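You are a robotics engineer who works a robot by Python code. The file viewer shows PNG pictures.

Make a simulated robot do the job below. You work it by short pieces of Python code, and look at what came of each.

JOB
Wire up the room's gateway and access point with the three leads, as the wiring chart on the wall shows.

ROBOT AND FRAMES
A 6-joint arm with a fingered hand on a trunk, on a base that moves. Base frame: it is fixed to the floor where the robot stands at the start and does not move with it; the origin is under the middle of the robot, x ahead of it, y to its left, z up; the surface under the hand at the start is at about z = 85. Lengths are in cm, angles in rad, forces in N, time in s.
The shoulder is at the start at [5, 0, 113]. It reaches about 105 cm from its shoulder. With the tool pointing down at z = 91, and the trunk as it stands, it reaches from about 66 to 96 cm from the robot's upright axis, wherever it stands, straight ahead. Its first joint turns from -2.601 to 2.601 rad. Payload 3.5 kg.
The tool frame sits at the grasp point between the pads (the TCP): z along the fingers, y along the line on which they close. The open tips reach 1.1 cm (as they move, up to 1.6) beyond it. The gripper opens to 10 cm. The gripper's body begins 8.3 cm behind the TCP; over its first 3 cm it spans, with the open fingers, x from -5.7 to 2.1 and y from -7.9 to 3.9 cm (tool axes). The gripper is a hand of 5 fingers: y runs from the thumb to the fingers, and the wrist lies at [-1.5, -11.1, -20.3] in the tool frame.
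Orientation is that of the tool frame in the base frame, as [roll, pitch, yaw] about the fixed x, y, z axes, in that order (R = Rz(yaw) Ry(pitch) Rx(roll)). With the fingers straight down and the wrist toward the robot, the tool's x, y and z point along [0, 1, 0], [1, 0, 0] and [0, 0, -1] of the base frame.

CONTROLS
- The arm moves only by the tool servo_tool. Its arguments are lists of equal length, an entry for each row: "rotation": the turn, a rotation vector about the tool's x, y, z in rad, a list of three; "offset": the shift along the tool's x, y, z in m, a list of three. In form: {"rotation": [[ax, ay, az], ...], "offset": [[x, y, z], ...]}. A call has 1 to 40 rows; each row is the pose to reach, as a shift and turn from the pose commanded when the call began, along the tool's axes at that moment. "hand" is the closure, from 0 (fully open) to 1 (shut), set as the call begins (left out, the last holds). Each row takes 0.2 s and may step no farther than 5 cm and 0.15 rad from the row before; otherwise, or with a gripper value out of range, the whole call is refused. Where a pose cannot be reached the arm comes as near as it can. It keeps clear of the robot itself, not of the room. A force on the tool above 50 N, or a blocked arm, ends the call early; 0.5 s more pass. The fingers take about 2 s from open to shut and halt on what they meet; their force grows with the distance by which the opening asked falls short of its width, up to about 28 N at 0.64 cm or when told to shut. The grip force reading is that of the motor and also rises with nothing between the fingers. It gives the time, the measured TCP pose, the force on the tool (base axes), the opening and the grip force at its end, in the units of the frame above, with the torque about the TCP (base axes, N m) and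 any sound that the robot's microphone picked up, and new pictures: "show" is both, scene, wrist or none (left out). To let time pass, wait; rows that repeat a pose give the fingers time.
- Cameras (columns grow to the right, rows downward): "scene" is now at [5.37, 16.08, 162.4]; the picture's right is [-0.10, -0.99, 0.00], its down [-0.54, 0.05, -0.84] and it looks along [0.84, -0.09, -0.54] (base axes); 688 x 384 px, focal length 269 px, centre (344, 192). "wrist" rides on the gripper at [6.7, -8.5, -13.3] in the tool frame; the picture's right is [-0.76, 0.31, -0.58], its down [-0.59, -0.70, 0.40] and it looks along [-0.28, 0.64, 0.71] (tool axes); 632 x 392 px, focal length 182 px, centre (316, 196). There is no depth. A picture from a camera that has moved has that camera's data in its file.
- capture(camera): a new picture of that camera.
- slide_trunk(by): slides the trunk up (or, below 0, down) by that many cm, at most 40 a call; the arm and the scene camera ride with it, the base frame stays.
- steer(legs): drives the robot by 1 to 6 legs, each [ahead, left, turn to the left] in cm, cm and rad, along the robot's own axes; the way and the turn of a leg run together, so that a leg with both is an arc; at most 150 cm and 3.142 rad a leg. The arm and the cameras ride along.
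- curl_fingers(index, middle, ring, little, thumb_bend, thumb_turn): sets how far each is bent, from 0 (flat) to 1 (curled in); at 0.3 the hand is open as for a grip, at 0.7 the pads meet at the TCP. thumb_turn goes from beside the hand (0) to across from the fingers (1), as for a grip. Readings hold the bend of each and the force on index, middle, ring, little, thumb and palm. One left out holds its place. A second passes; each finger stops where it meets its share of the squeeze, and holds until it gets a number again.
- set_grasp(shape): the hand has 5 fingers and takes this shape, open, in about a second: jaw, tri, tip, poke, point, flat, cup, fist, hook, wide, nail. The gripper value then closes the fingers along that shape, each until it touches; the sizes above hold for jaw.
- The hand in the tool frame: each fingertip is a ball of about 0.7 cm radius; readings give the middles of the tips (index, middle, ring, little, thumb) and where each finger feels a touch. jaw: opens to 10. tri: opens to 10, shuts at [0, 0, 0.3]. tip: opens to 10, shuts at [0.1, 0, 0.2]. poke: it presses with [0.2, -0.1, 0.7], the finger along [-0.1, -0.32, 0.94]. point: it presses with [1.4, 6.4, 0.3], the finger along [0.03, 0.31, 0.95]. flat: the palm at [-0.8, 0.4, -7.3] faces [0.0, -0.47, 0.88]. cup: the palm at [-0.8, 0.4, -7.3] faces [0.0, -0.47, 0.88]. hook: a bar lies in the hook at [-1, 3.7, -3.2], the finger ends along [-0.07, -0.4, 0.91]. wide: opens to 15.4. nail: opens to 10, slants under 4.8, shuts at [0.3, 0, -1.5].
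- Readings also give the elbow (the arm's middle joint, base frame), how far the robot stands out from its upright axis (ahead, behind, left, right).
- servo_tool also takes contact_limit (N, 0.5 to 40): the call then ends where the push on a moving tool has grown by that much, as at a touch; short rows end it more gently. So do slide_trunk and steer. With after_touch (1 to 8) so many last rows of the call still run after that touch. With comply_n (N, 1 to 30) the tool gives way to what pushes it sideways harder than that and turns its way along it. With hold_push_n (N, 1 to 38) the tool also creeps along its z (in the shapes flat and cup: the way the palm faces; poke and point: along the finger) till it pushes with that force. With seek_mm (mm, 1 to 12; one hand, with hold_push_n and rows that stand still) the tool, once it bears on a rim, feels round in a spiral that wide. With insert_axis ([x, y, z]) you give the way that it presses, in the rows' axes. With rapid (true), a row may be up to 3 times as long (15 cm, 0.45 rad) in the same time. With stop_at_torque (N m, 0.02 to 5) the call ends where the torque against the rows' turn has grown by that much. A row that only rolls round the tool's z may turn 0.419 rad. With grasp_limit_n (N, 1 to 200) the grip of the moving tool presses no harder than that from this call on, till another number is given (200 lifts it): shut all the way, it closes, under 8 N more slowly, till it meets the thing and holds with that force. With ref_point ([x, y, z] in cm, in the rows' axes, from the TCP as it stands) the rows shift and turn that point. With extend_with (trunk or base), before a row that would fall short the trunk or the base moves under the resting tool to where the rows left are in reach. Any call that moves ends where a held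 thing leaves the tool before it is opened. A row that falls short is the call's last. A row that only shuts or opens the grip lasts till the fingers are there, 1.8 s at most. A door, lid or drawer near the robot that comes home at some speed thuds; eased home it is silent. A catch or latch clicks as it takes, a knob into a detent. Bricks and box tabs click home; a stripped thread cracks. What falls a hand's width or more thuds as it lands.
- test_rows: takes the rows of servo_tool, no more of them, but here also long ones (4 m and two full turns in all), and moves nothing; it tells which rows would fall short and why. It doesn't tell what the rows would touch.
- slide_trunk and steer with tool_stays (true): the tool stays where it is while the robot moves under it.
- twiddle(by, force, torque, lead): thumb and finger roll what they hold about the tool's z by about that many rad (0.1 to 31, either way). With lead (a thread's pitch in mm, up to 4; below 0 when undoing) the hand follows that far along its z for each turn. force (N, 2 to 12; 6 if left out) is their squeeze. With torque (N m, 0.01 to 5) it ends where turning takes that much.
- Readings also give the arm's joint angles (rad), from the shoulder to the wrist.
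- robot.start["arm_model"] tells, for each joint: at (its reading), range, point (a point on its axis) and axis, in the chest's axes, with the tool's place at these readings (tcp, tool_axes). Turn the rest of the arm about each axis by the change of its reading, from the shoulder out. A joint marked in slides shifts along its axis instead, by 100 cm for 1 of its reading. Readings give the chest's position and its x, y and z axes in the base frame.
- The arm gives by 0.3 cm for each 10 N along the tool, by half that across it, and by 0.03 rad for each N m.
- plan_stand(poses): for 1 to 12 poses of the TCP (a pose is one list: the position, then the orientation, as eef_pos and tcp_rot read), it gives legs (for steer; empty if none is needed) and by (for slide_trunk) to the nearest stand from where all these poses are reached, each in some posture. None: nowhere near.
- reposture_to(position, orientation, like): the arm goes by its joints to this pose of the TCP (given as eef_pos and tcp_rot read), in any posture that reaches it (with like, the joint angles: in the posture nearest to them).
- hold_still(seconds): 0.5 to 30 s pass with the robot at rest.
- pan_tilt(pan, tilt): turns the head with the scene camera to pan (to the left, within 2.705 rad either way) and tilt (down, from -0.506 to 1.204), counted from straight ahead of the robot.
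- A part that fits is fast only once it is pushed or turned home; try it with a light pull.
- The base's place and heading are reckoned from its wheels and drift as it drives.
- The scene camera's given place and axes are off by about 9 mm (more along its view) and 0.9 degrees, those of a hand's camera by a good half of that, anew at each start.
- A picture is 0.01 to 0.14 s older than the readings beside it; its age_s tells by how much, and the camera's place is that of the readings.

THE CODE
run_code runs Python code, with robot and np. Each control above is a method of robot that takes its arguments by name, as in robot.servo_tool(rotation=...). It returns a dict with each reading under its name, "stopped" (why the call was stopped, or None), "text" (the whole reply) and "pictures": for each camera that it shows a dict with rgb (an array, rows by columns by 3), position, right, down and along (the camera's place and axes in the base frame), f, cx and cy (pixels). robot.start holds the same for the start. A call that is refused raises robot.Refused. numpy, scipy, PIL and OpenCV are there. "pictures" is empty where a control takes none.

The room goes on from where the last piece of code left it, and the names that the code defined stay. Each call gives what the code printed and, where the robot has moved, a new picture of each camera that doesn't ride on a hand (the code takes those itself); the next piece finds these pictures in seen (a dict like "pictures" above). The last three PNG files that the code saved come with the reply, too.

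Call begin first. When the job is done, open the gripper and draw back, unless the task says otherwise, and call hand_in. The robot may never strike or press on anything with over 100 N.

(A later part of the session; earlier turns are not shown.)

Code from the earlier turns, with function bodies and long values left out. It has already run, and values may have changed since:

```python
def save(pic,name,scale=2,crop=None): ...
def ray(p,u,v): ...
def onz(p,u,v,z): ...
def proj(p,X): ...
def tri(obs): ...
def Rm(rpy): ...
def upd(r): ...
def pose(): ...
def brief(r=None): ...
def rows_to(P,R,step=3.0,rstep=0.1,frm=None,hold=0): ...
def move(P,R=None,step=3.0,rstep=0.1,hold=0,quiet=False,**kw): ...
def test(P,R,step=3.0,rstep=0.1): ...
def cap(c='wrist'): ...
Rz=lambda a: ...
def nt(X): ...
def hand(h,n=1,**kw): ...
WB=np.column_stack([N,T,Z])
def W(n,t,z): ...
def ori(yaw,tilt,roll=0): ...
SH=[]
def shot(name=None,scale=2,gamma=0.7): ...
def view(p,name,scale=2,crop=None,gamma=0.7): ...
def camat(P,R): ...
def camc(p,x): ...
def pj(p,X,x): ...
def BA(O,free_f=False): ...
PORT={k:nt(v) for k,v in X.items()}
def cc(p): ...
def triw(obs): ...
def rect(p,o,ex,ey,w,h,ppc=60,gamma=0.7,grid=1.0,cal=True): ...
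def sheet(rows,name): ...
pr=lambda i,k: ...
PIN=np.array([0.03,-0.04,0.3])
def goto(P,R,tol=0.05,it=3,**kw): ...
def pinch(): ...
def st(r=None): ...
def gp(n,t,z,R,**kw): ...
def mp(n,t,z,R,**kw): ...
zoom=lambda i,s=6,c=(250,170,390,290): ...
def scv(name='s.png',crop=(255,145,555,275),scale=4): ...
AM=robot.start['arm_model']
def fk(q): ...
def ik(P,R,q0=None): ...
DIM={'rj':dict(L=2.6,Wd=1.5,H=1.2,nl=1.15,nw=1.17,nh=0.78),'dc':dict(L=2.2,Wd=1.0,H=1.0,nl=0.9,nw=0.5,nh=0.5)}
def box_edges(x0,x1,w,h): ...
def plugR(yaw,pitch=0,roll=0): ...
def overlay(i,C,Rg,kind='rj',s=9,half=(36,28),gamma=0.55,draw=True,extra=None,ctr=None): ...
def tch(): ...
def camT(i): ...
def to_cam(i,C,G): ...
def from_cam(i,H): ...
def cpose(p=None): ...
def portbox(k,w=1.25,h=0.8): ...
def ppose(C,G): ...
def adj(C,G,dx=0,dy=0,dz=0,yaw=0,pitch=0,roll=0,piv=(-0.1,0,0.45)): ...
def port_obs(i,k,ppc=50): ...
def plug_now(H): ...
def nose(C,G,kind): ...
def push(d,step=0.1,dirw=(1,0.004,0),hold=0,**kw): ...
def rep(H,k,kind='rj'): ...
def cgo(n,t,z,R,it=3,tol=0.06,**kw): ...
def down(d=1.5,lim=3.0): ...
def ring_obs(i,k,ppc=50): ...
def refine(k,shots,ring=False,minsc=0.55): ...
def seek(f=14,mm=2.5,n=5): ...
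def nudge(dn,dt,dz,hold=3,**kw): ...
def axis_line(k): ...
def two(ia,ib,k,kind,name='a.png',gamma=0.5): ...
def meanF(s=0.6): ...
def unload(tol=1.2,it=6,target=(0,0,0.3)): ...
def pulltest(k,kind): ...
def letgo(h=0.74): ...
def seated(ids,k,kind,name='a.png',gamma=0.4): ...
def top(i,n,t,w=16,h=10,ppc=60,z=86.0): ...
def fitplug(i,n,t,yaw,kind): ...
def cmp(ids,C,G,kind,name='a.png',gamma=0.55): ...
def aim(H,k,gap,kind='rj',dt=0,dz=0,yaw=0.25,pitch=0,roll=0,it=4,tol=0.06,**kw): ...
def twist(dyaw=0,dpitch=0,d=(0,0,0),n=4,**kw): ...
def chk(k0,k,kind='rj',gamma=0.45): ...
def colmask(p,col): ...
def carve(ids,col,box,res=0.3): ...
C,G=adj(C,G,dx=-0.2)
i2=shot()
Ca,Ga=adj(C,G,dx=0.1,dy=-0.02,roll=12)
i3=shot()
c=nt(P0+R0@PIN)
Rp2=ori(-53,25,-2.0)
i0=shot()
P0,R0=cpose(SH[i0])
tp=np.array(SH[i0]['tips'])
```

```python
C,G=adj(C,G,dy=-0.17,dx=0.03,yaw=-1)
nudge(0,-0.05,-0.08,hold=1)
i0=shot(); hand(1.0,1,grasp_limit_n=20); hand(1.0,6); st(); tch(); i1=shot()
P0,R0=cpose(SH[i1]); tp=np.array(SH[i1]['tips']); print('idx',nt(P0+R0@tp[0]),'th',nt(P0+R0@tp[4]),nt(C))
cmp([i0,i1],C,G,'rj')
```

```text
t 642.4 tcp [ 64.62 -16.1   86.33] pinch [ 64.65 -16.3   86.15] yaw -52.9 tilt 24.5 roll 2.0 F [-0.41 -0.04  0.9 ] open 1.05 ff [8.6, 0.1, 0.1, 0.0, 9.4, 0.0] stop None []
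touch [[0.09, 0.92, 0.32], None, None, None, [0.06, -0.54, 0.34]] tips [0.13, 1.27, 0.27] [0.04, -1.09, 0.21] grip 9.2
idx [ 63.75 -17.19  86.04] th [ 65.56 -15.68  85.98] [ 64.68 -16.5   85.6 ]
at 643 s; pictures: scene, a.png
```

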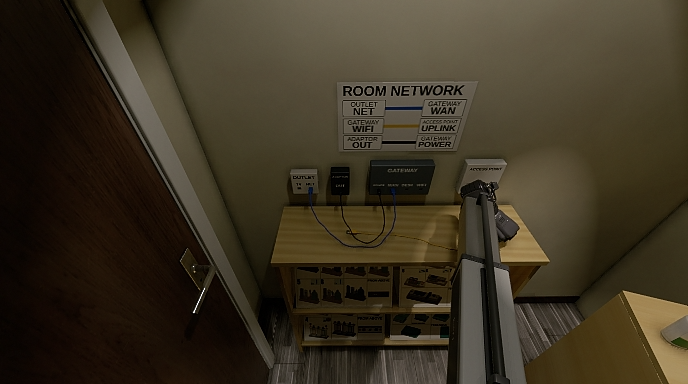

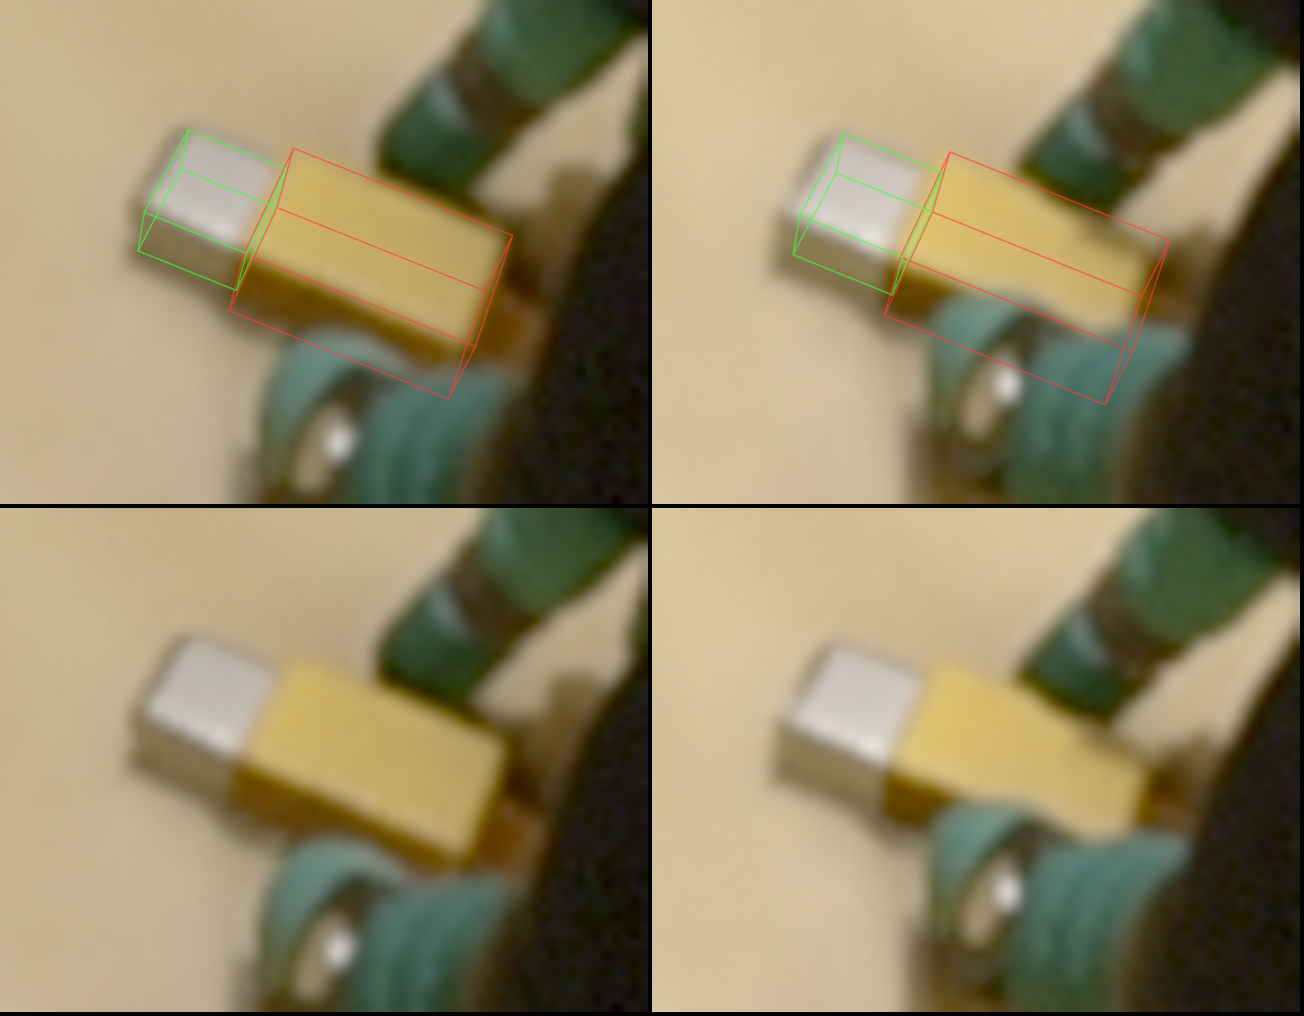

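```python
C1,G1=adj(C,G,dx=0.15,dy=0.08,yaw=-2,roll=4)
H0=to_cam(i1,C1,G1); H=H0
P,R=pose(); move(P+W(0,0,4),R,step=0.7,quiet=True); st(); i2=shot()
sheet([[overlay(i1,C1,G1,'rj'),overlay(i2,*from_cam(i2,H),'rj')],[overlay(i1,C1,G1,'rj',draw=False),overlay(i2,*from_cam(i2,H),'rj',draw=False)]],'a.png')
sh=W(1.3,24.3,113)
for (n,t,z,yaw,tilt) in [(64,-18,100,-45,25),(62,-20,110,-40,25),(60,-22,120,-35,25),(60,-22,125,-35,25),(62,-22,122,-35,40),(60,-26,118,-35,40),(58,-28,115,-40,40),(66,-12,115,-10,25),(68,-8,105,0,25),(73.5,-6.2,96.4,0,25)]:
    R=ori(yaw,tilt); P=W(n,t,z)-R@PIN; q,ok=ik(P,R); P1,R1=fk(q)
    print((n,t,z,yaw,tilt),ok,np.round(q,2),'err',np.round(np.linalg.norm(P1-P),2),'wr',round(np.linalg.norm(P+R@np.array([-1.5,-11.1,-20.3])-sh),1))
print(AM['range'])
```

```text
t 644.5 tcp [ 64.64 -16.19  90.3 ] pinch [ 64.75 -16.38  90.09] yaw -52.9 tilt 24.5 roll 2.0 F [0.69 0.45 0.1 ] open 1.04 ff [8.4, 0.0, 0.0, 0.1, 8.3, 0.0] stop None []
(64, -18, 100, -45, 25) True [ 0.4   1.64  0.    0.21 -0.75 -1.53  2.09] err 0.0 wr 69.2
(62, -20, 110, -40, 25) True [ 0.45  1.79  0.    0.2  -0.73 -1.55  1.89] err 0.0 wr 68.5
(60, -22, 120, -35, 25) True [ 0.5   1.94  0.    0.21 -0.69 -1.58  1.69] err 0.0 wr 69.6
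(60, -22, 125, -35, 25) True [ 0.5   2.    0.    0.23 -0.69 -1.63  1.65] err 0.0 wr 71.5
(62, -22, 122, -35, 40) True [ 0.47  1.94  0.    0.18 -0.74 -1.39  1.87] err 0.0 wr 66.8
(60, -26, 118, -35, 40) True [ 0.55  1.88  0.    0.17 -0.72 -1.3   1.86] err 0.0 wr 65.7
(58, -28, 115, -40, 40) True [ 0.57  1.83  0.    0.17 -0.75 -1.3   1.94] err 0.0 wr 65.3
(66, -12, 115, -10, 25) True [ 0.39  1.89  0.    0.16 -0.56 -1.36  1.47] err 0.0 wr 64.6
(68, -8, 105, 0, 25) True [ 0.35  1.73  0.    0.13 -0.51 -1.16  1.43] err 0.0 wr 61.3
(73.5, -6.2, 96.4, 0, 25) True [ 0.29  1.59  0.    0.17 -0.58 -1.06  1.57] err 0.0 wr 65.1
[[-2.56563, 2.56563], [0.66323, 2.40855], [0.0, 0.0], [0.0, 0.33161], [-2.86234, 2.86234], [-2.00713, 2.00713], [-3.00197, 3.00197]]
at 645 s; pictures: scene, a.png
```

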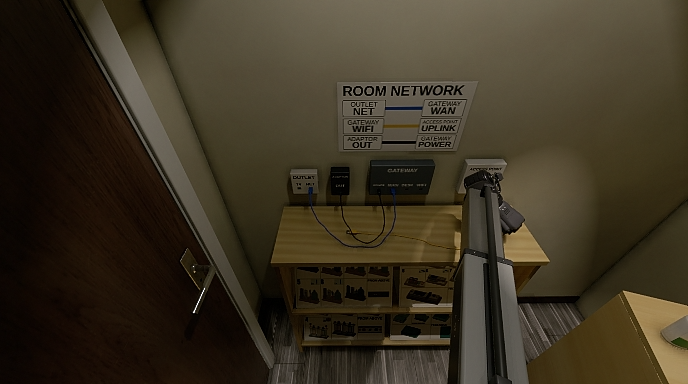

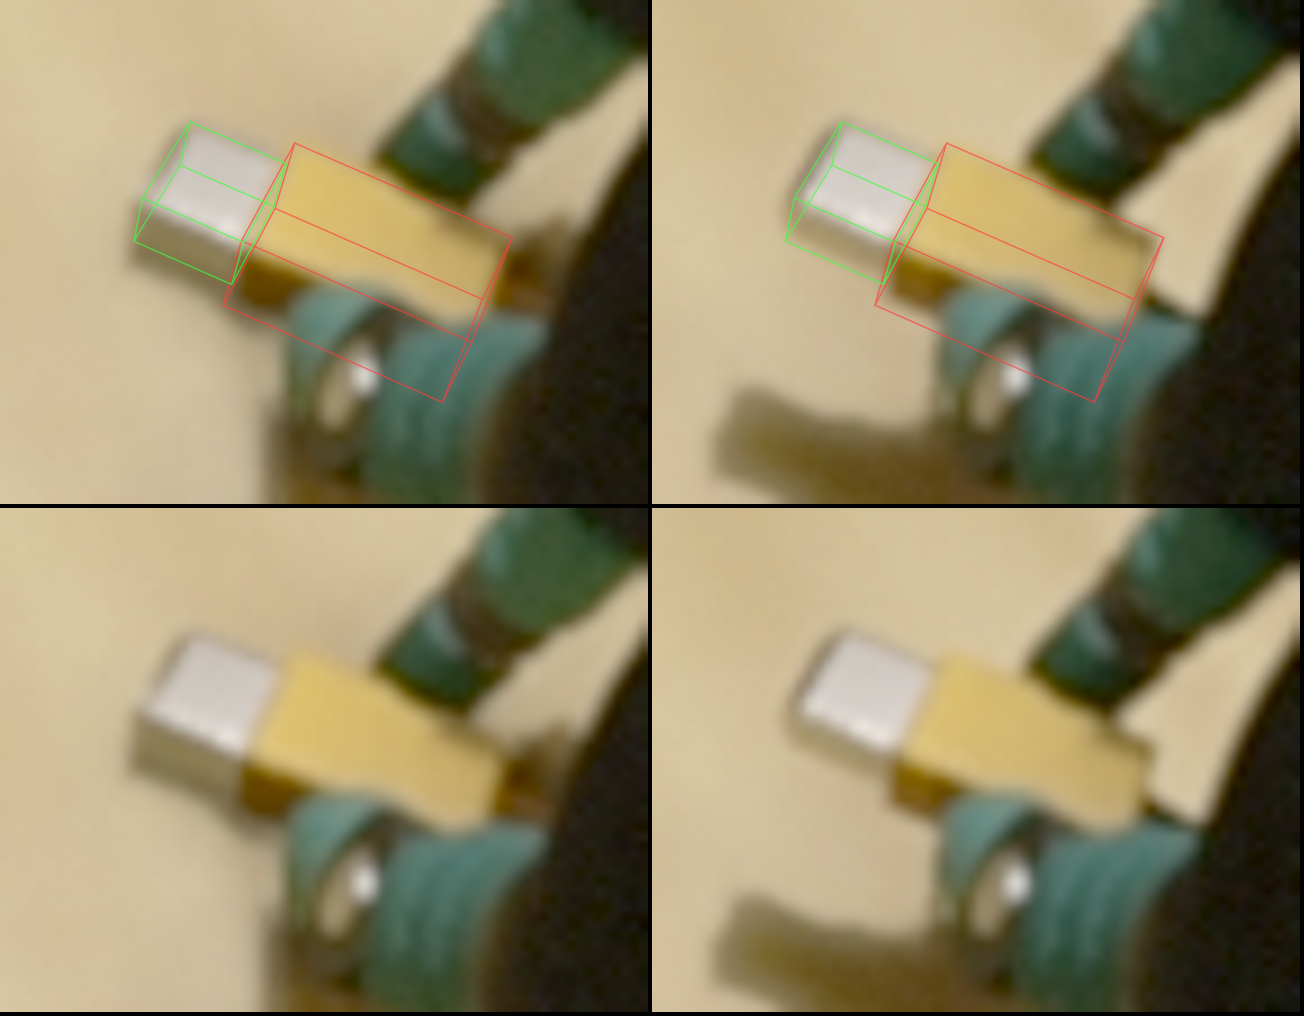

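```python
def scn(scale=3,crop=(290,150,560,275)):
    s=cap('scene'); return np.array(view(s,None,scale,crop,0.7))
ims=[]
mp(65,-20,98,ori(-50,28,-2),step=1.0,rstep=0.04,contact_limit=5); ims.append(scn())
mp(65,-23,106,ori(-48,32,-2),step=1.0,rstep=0.04,contact_limit=5); ims.append(scn())
sheet([[i] for i in ims],'s.png'); i=shot('w.png')
```

```text
t 648.9 tcp [ 64.91 -19.88  98.22] pinch [ 65.11 -20.16  98.08] yaw -50.0 tilt 28.0 roll 2.0 F [-0.48  0.15  0.7 ] open 1.02 ff [8.4, 0.1, 0.1, 0.0, 8.4, 0.0] stop None []
t 652.9 tcp [ 64.85 -22.85 106.16] pinch [ 65.03 -23.09 106.01] yaw -48.1 tilt 32.0 roll 1.9 F [0.88 0.83 0.6 ] open 1.03 ff [8.0, 0.0, 0.1, 0.1, 8.2, 0.1] stop None []
at 654 s; pictures: scene, s.png, w.png
```

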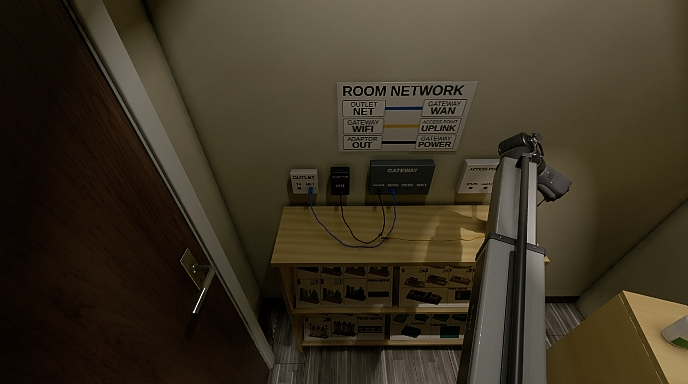

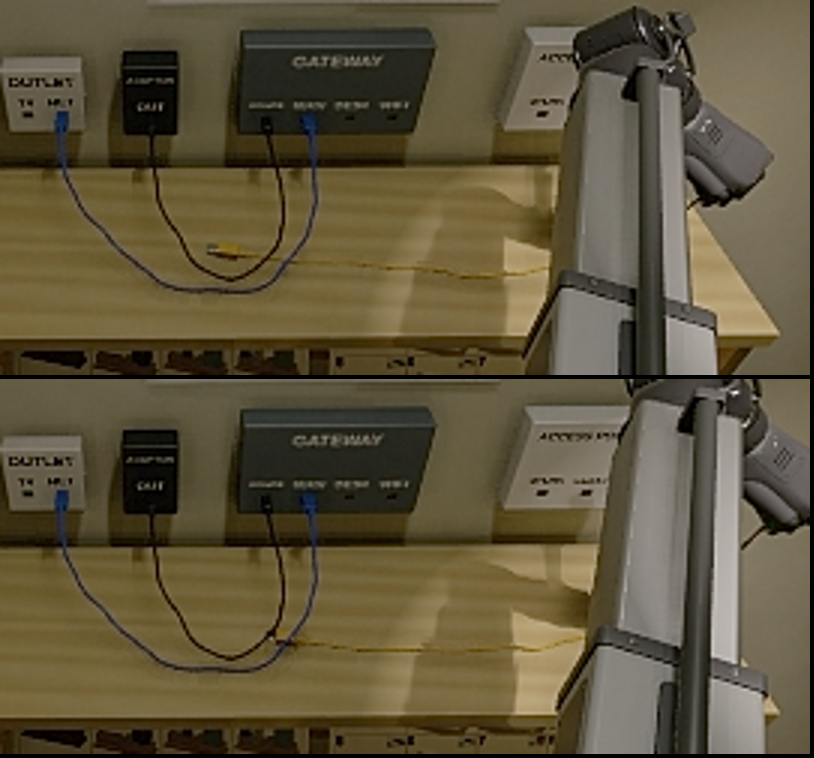

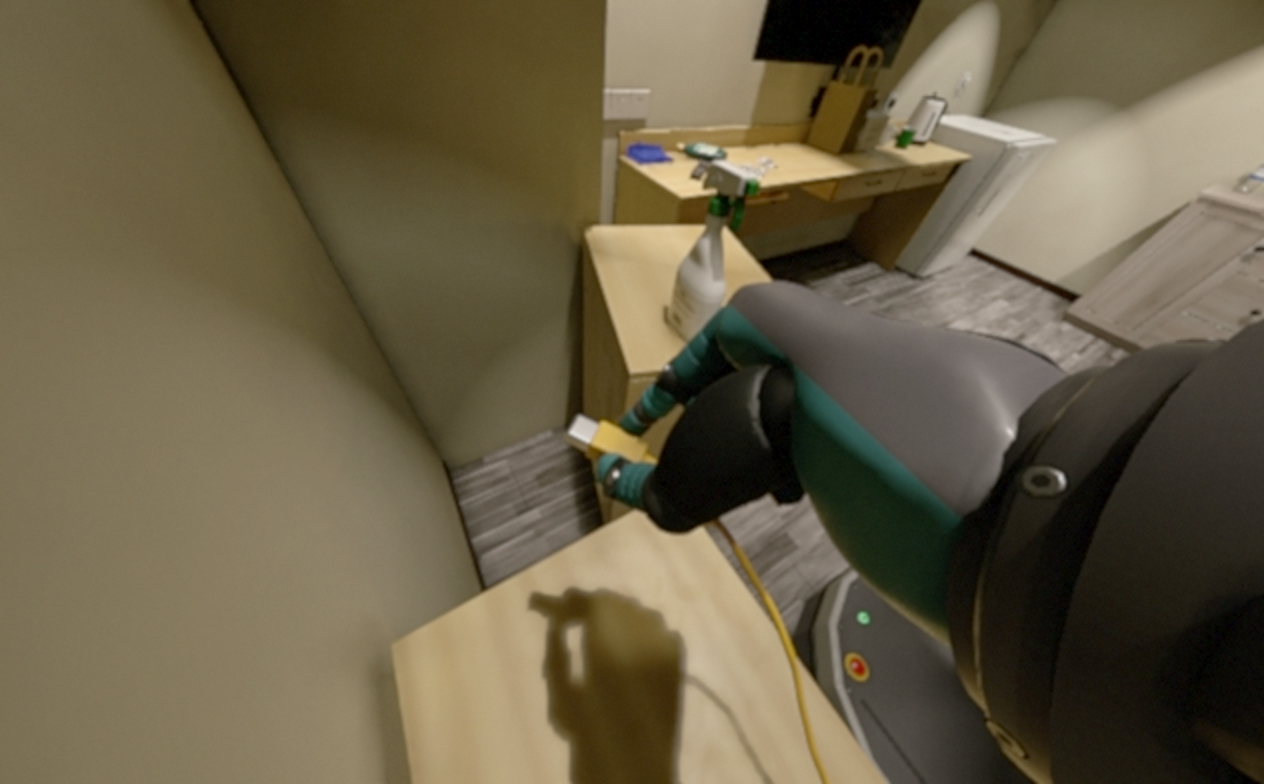

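```python
for (n,t,z,yaw,tilt) in [(68,-26,112,-45,38),(69,-28,118,-42,42),(69,-30,122,-42,45)]:
    R=ori(yaw,tilt,-2); P=W(n,t,z)-R@PIN; q,ok=ik(P,R); P1,R1=fk(q)
    print((n,t,z,yaw,tilt),ok,np.round(q,2),'err',np.round(np.linalg.norm(P1-P),2),'wr',round(np.linalg.norm(P+R@np.array([-1.5,-11.1,-20.3])-sh),1),'cam',nt(P+R@np.array([6.7,-8.5,-13.3])))
ims=[]
mp(68,-26,112,ori(-45,38,-2),step=1.0,rstep=0.04,contact_limit=5); ims.append(scn())
mp(69,-28,118,ori(-42,42,-2),step=1.0,rstep=0.04,contact_limit=5); ims.append(scn())
sheet([[i] for i in ims],'s.png'); i=shot('w.png')
```

```text
(68, -26, 112, -45, 38) True [ 0.45  1.76  0.    0.26 -0.86 -1.42  2.1 ] err 0.0 wr 74.0 cam [ 72.14 -17.45 126.52]
(69, -28, 118, -42, 42) True [ 0.47  1.83  0.    0.27 -0.85 -1.36  2.05] err 0.0 wr 75.1 cam [ 71.92 -18.57 132.27]
(69, -30, 122, -42, 45) True [ 0.5   1.87  0.    0.28 -0.86 -1.34  2.04] err 0.0 wr 76.2 cam [ 71.35 -20.07 136.03]
t 657.1 tcp [ 67.77 -25.96 112.26] pinch [ 67.98 -26.2  112.14] yaw -45.0 tilt 37.7 roll 2.1 F [-0.42  0.91 -0.5 ] open 1.03 ff [8.1, 0.0, 0.1, 0.0, 8.1, 0.1] stop None []
t 660.1 tcp [ 68.93 -27.77 118.12] pinch [ 69.16 -28.   118.02] yaw -42.1 tilt 42.1 roll 2.1 F [-0.79 -0.17 -0.6 ] open 1.03 ff [8.1, 0.0, 0.0, 0.1, 8.1, 0.0] stop None []
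at 661 s; pictures: scene, s.png, w.png
```

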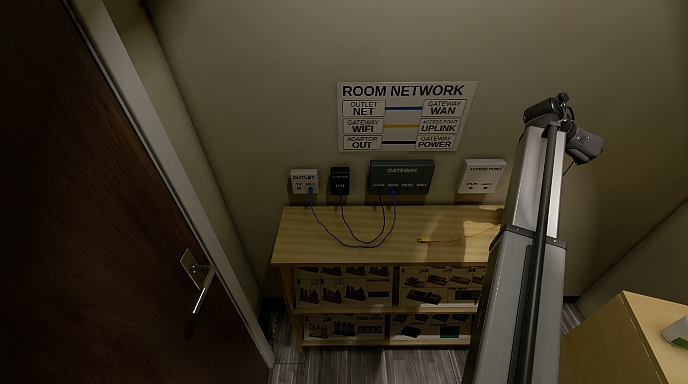

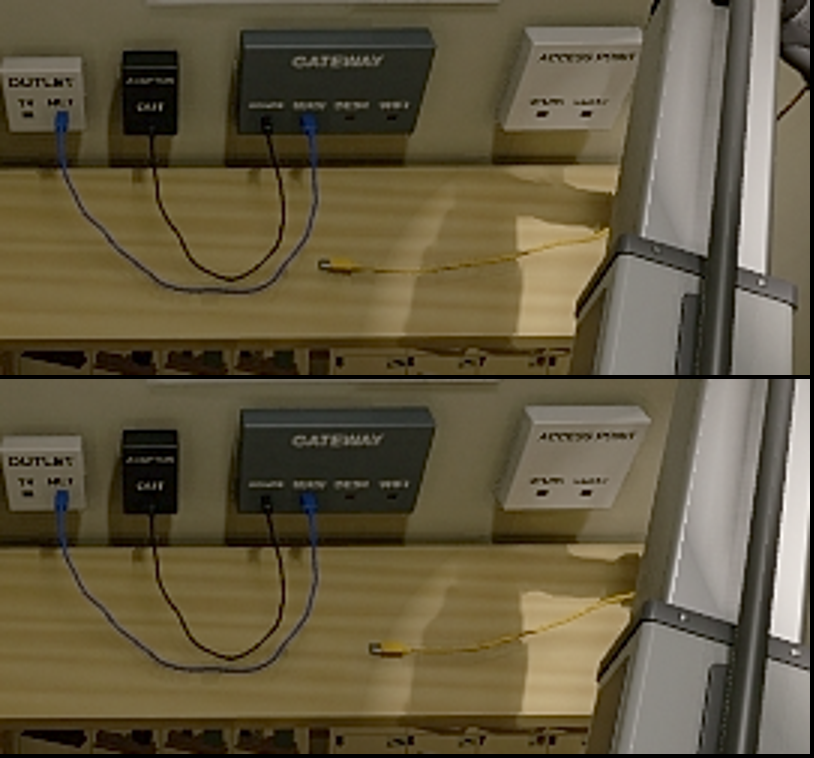

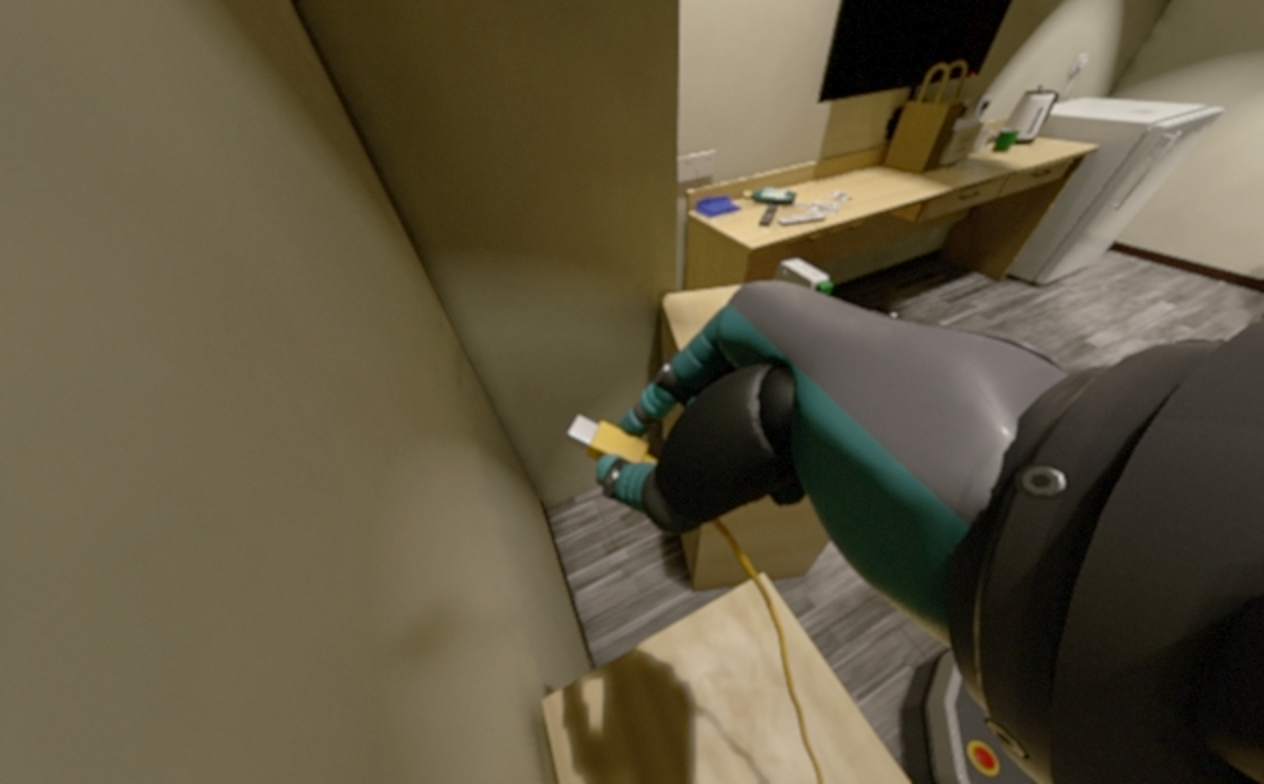

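```python
ims=[]
mp(64,-17,121,ori(-25,36,-2),step=1.0,rstep=0.04,contact_limit=5); ims.append(scn())
mp(63,-9,113,ori(-8,28,-2),step=1.0,rstep=0.04,contact_limit=5); ims.append(scn())
sheet([[i] for i in ims],'s.png'); i=shot('w.png')
```

```text
t 666.4 tcp [ 63.77 -16.98 121.29] pinch [ 64.04 -17.14 121.16] yaw -24.9 tilt 35.9 roll 1.7 F [-0.45  0.37  0.2 ] open 0.97 ff [7.7, 0.0, 0.1, 0.1, 7.7, 0.1] stop None []
t 671.6 tcp [ 62.74  -9.15 113.28] pinch [ 63.02  -9.22 113.11] yaw -8.0 tilt 28.0 roll 2.4 F [ 0.77 -1.    0.5 ] open 0.97 ff [8.0, 0.0, 0.0, 0.1, 7.9, 0.0] stop None []
at 673 s; pictures: scene, s.png, w.png
```

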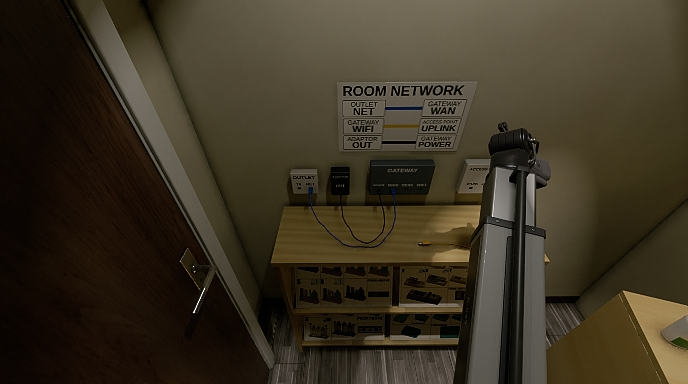

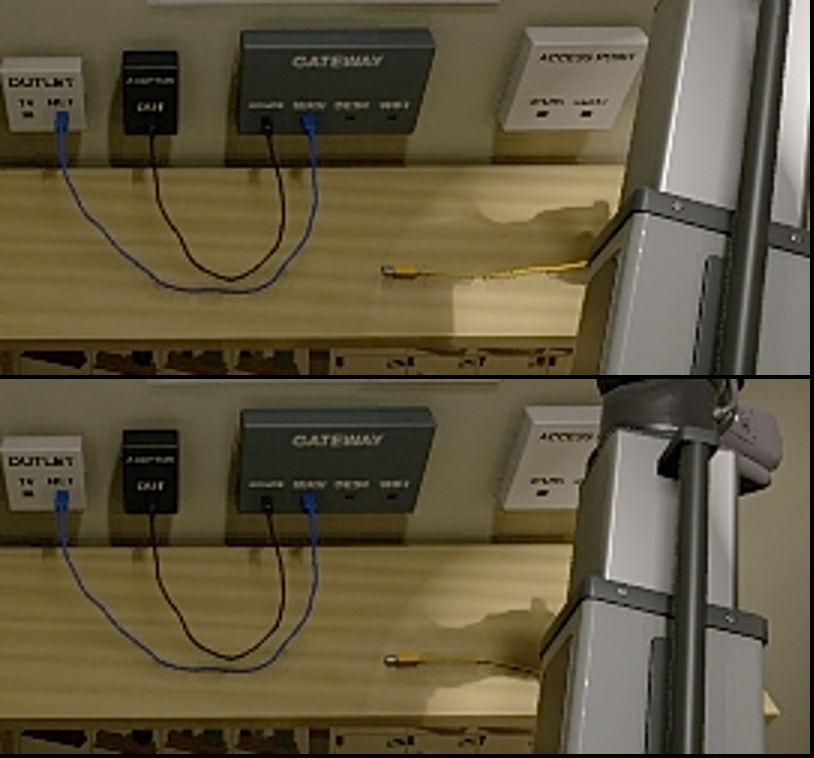

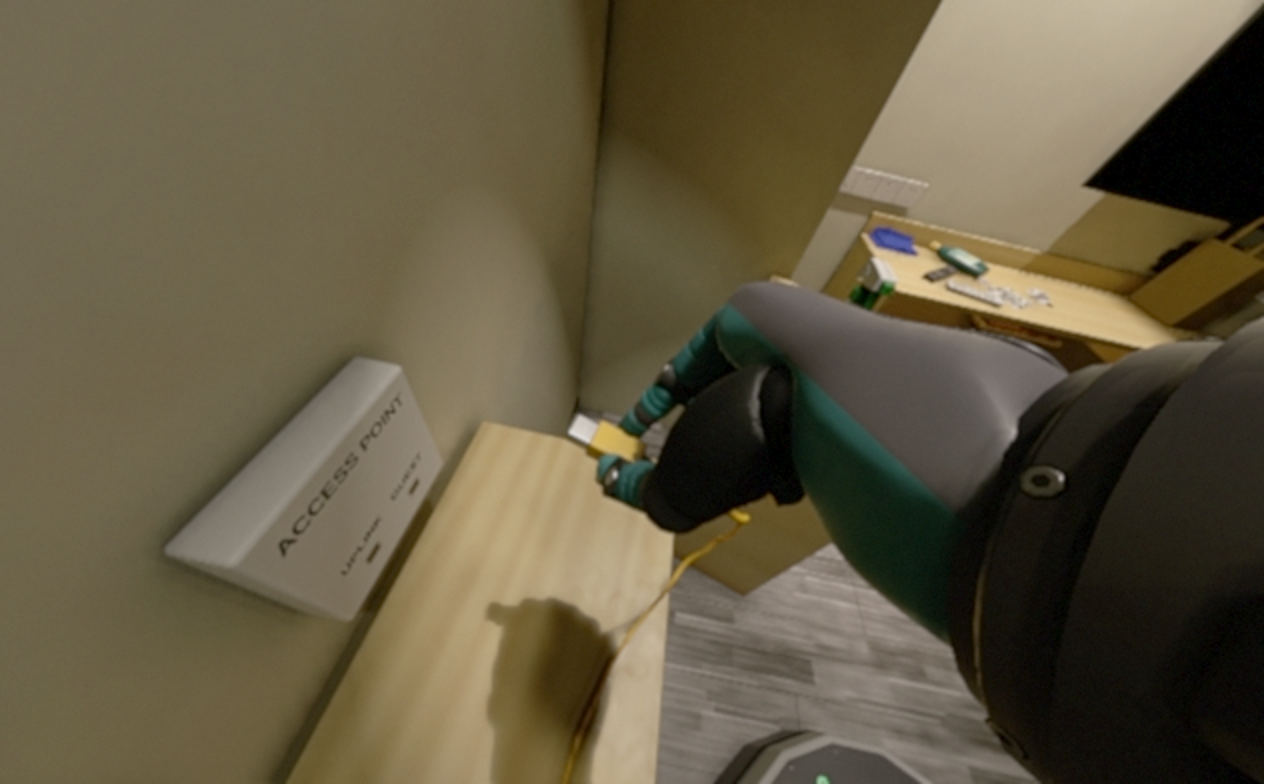

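```python
ims=[]
mp(68,-6.5,104,ori(0,25,-2),step=1.0,rstep=0.04,contact_limit=5); ims.append(scn()); ia=shot()
mp(72.5,-6.2,96.5,ori(0,25,-2),step=1.0,rstep=0.04,contact_limit=5); ims.append(scn())
sheet([[i] for i in ims],'s.png'); k0=shot('w.png')
PORT['UPLINK']=np.array([79.52,-6.24,95.92])
chk(k0,'UPLINK'); print(ppose(*from_cam(k0,H)))
```

```text
t 677.3 tcp [ 67.89  -6.33 104.25] pinch [ 68.11  -6.38 104.03] yaw 0.4 tilt 25.1 roll 1.9 F [-0.25 -0.19 -0.6 ] open 0.97 ff [8.4, 0.0, 0.1, 0.0, 8.3, 0.0] stop None []
t 681.9 tcp [72.43 -6.4  96.77] pinch [72.68 -6.45 96.56] yaw -0.1 tilt 25.1 roll 1.9 F [ 0.37  1.08 -0.3 ] open 0.97 ff [8.2, 0.0, 0.0, 0.0, 8.0, 0.0] stop None []
(array([72.82, -6.51, 96.19]), array([-2.32,  0.65,  4.06]))
at 682 s; pictures: scene, s.png, w.png, a.png
```

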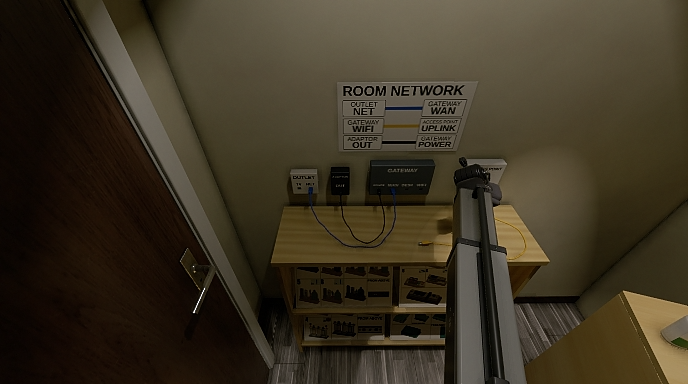

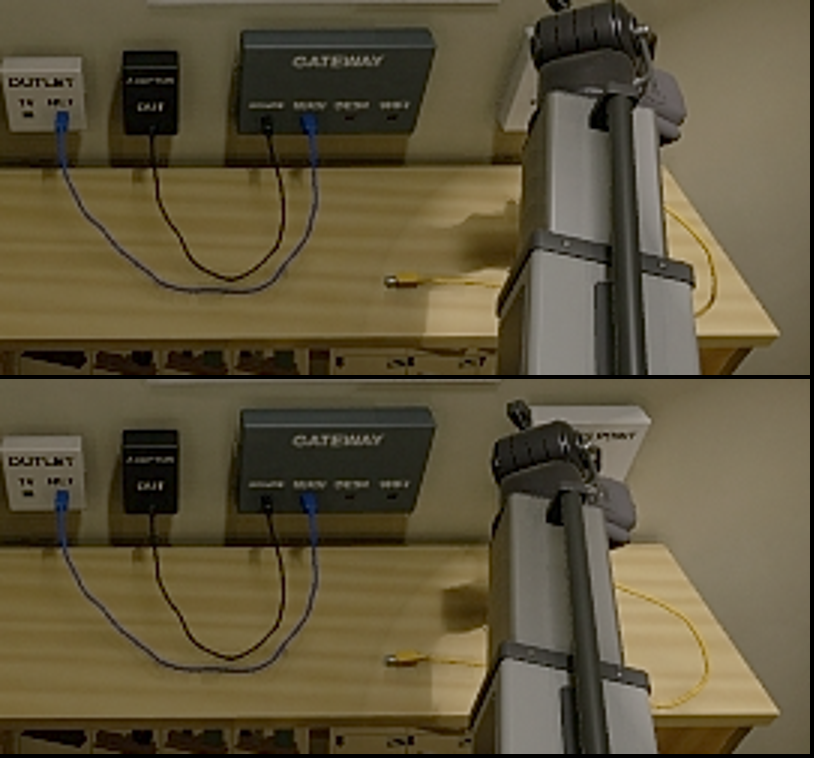

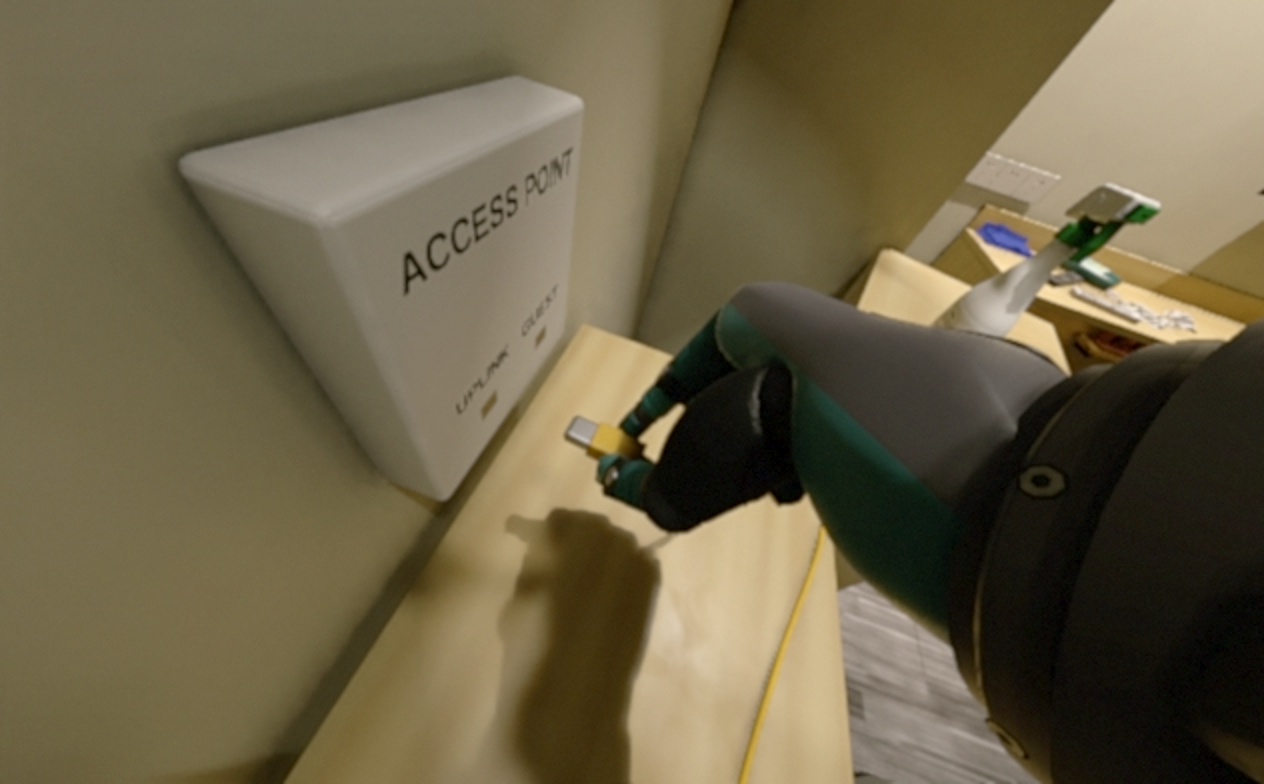

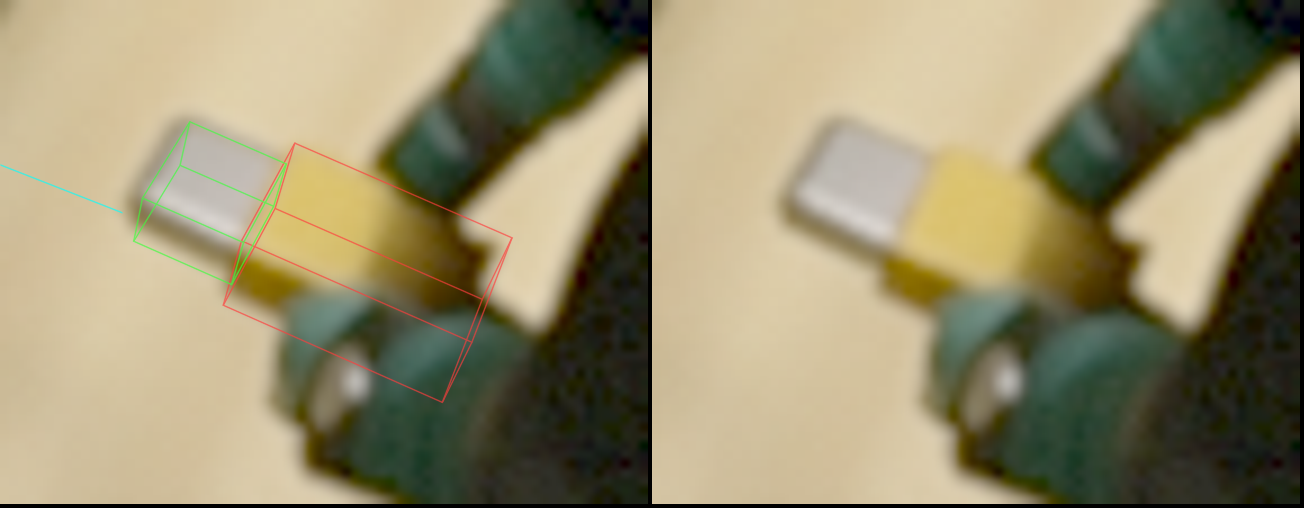

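```python
ks=[shot() for _ in range(3)]
def avg(ks):
    p=dict(SH[ks[-1]]); p['rgb']=np.mean([SH[k]['rgb'].astype(float) for k in ks],axis=0); SH.append(p); return len(SH)-1
k0=avg(ks)
Ck,Gk=from_cam(k0,H)
ctr=proj(cc(SH[k0]),Ck+Gk@[0.5,0,0])
c=[adj(Ck,Gk,roll=-8),adj(Ck,Gk,roll=-8,pitch=6),adj(Ck,Gk,roll=-8,pitch=12)]
sheet([[overlay(i2,*from_cam(i2,H),'rj',draw=False,ctr=ctr,half=(28,22),gamma=0.7),overlay(ia,*from_cam(ia,H),'rj',draw=False,ctr=ctr,half=(28,22),gamma=0.7),overlay(k0,Ck,Gk,'rj',draw=False,ctr=ctr,half=(28,22),gamma=0.7)],[overlay(k0,*x,'rj',ctr=ctr,half=(28,22),gamma=0.7) for x in c]],'a.png')
print(DIM)
```

```text
{'rj': {'L': 2.55, 'Wd': 1.45, 'H': 1.2, 'nl': 1.15, 'nw': 1.17, 'nh': 0.78}, 'dc': {'L': 2.2, 'Wd': 1.0, 'H': 1.0, 'nl': 0.95, 'nw': 0.5, 'nh': 0.5}}
at 684 s; pictures: scene, a.png
```

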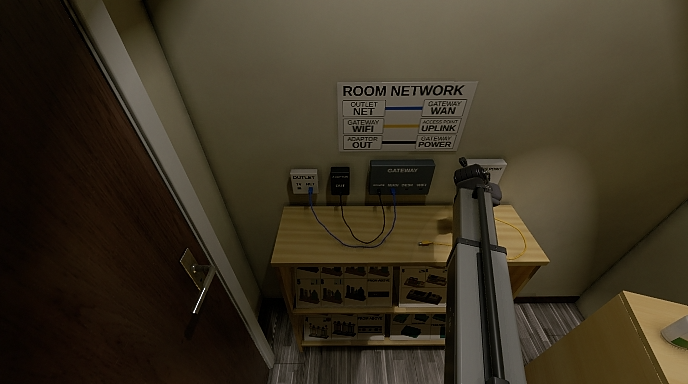

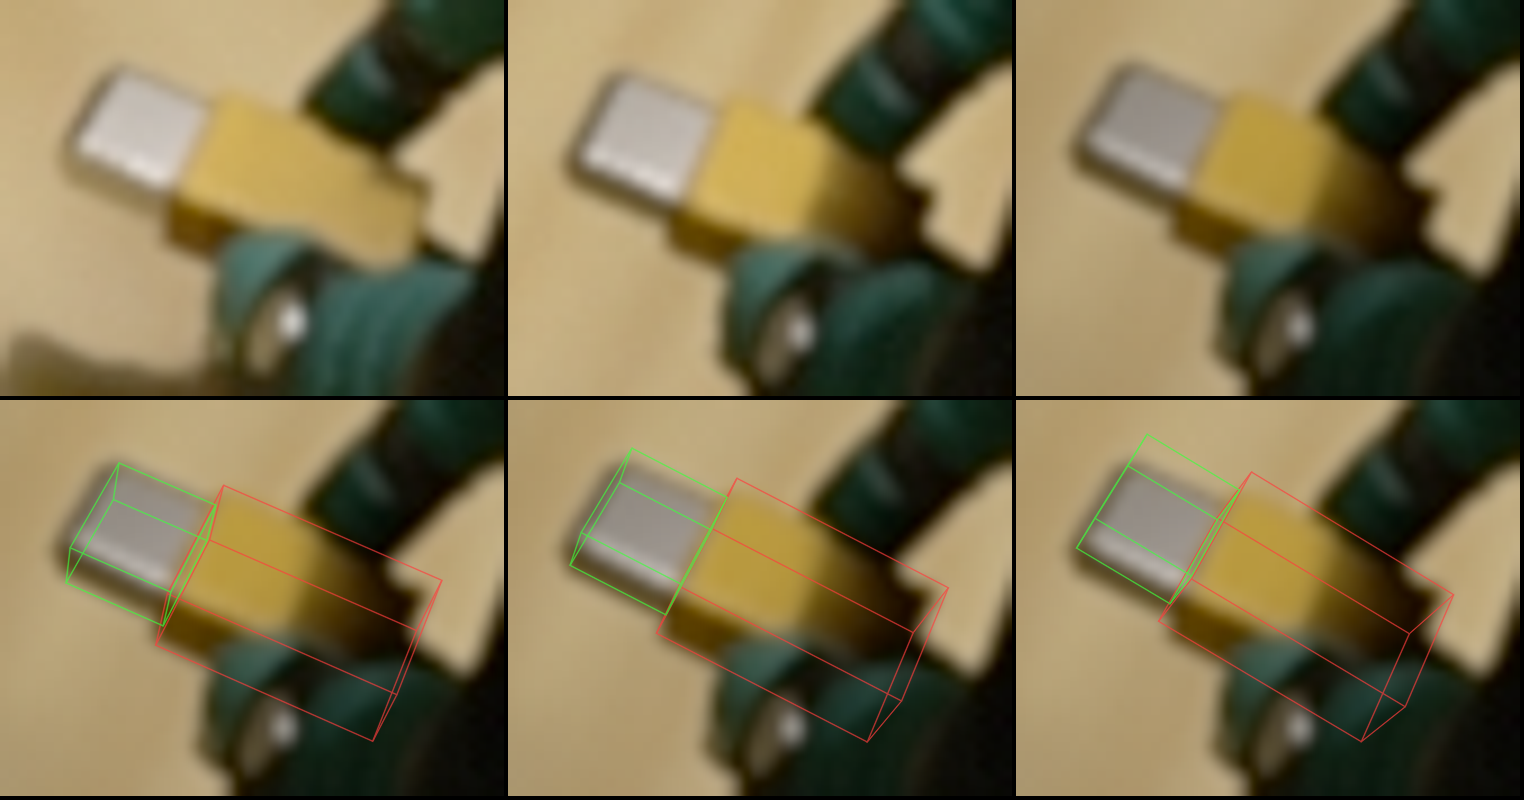

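```python
Ck,Gk=adj(*from_cam(k0,H),roll=-5,pitch=3,yaw=1.5,dx=0.05,dy=0.02)
H=to_cam(k0,Ck,Gk); print(ppose(Ck,Gk))
aim(H,'UPLINK',1.5,dz=-0.03,contact_limit=4)
k1=avg([shot() for _ in range(3)])
ex=portbox('UPLINK')+axis_line('UPLINK')
c1=proj(cc(SH[k1]),from_cam(k1,H)[0]+from_cam(k1,H)[1]@[2.0,0,0])
sheet([[overlay(k1,*from_cam(k1,H),'rj',extra=ex,gamma=0.7,ctr=c1,half=(42,28)),overlay(k1,*from_cam(k1,H),'rj',draw=False,gamma=0.7,ctr=c1,half=(42,28))],[overlay(97,Ck,Gk,'rj',draw=False,gamma=0.5,ctr=c1,half=(42,28)),overlay(29,Ck,Gk,'rj',draw=False,gamma=0.5,ctr=c1,half=(42,28))]],'a.png')
pn=refine('UPLINK',[i,ia,k0,k1])
```

```text
(array([72.89, -6.53, 96.19]), array([-1.04,  3.75, -0.95]))
iters 4 nose-port [-1.41  0.01 -0.2 ] ang [ 0.17 -0.04  0.07]
t 687.8 tcp [75.21 -6.1  96.38] pinch [75.44 -6.15 96.16] yaw 1.2 tilt 21.3 roll 1.0 F [-0.98  0.08 -1.2 ] open 0.97 ff [8.2, 0.0, 0.0, 0.0, 8.2, 0.0] stop None []
[(0.11, 0.02), (0.17, -0.21), (0.14, 0.01), (-0.62, 0.48)]
UPLINK [79.52 -6.24 95.92] -> [79.77 -6.51 95.33] [[0.5, -0.1], [-0.6, 0.1], [-1.1, 1.7], [1.3, -1.9]]
at 689 s; pictures: scene, a.png
```

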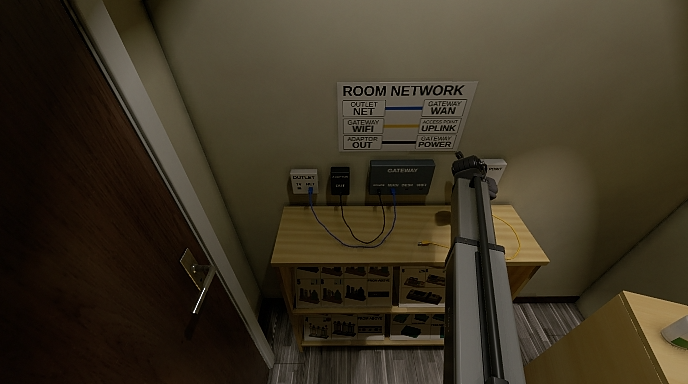

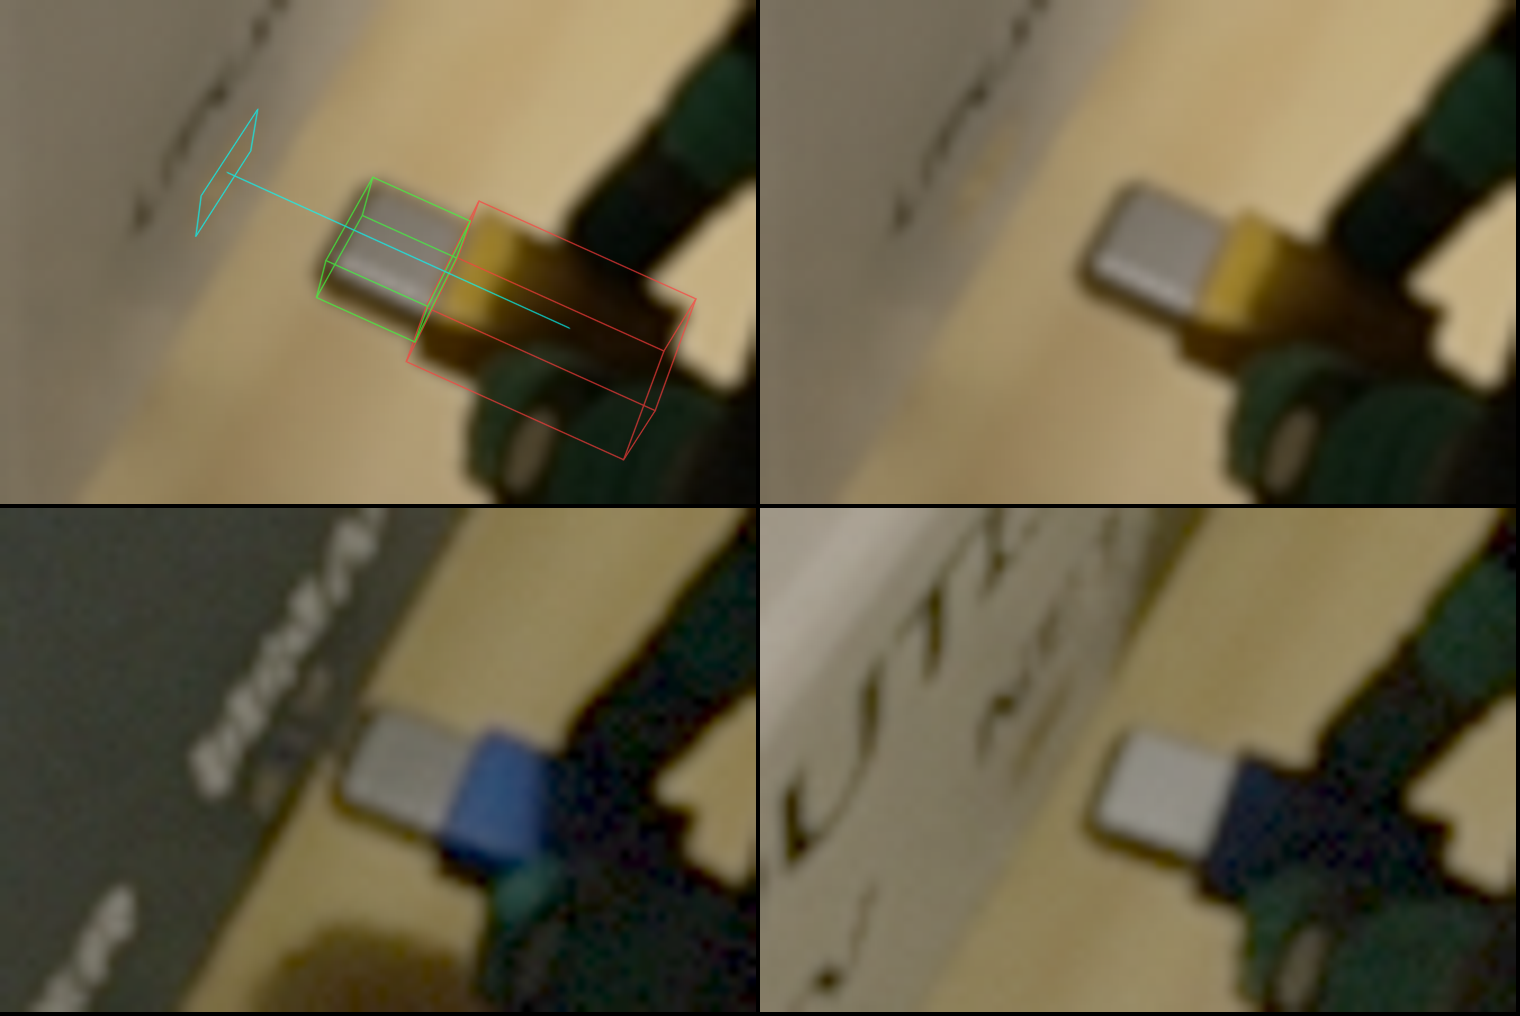

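```python
aim(H,'UPLINK',0.5,dz=-0.03,pitch=2.5,contact_limit=4)
k1=shot()
r=push(1.2,contact_limit=3); rep(H,'UPLINK'); k2=shot()
def look(ids,k,gamma=0.7):
    ex=portbox(k)+axis_line(k); c1=proj(cc(SH[ids[0]]),from_cam(ids[0],H)[0]+from_cam(ids[0],H)[1]@[1.0,0,0])
    sheet([[overlay(j,*from_cam(j,H),'rj',extra=ex,gamma=gamma,ctr=c1) for j in ids],[overlay(j,*from_cam(j,H),'rj',draw=False,gamma=gamma,ctr=c1) for j in ids]],'a.png')
look([k1,k2],'UPLINK'); st()
```

```text
iters 3 nose-port [-0.52  0.01 -0.08] ang [ 0.11  2.51 -0.03]
t 691.3 tcp [75.98 -6.1  96.28] pinch [76.23 -6.14 96.07] yaw 1.1 tilt 23.9 roll 1.1 F [ 0.38  0.13 -0.3 ] open 0.97 ff [8.2, 0.0, 0.1, 0.1, 8.2, 0.0] stop None []
nose-port [ 0.32  0.11 -0.04] F [-1.24  0.52 -0.5 ] Tq [-0.02 -0.01  0.04] stop stopped in row 11: the force on the tool changed by as much as was asked; the commanded pose now lies on the row's line, as far along as the tool got
t 695.0 tcp [76.81 -5.99 96.38] pinch [77.08 -6.02 96.17] yaw 1.1 tilt 24.0 roll 1.2 F [0.32 0.   1.  ] open 0.9 ff [9.8, 0.0, 0.1, 0.0, 9.9, 0.0] stop None []
at 695 s; pictures: scene, a.png
```

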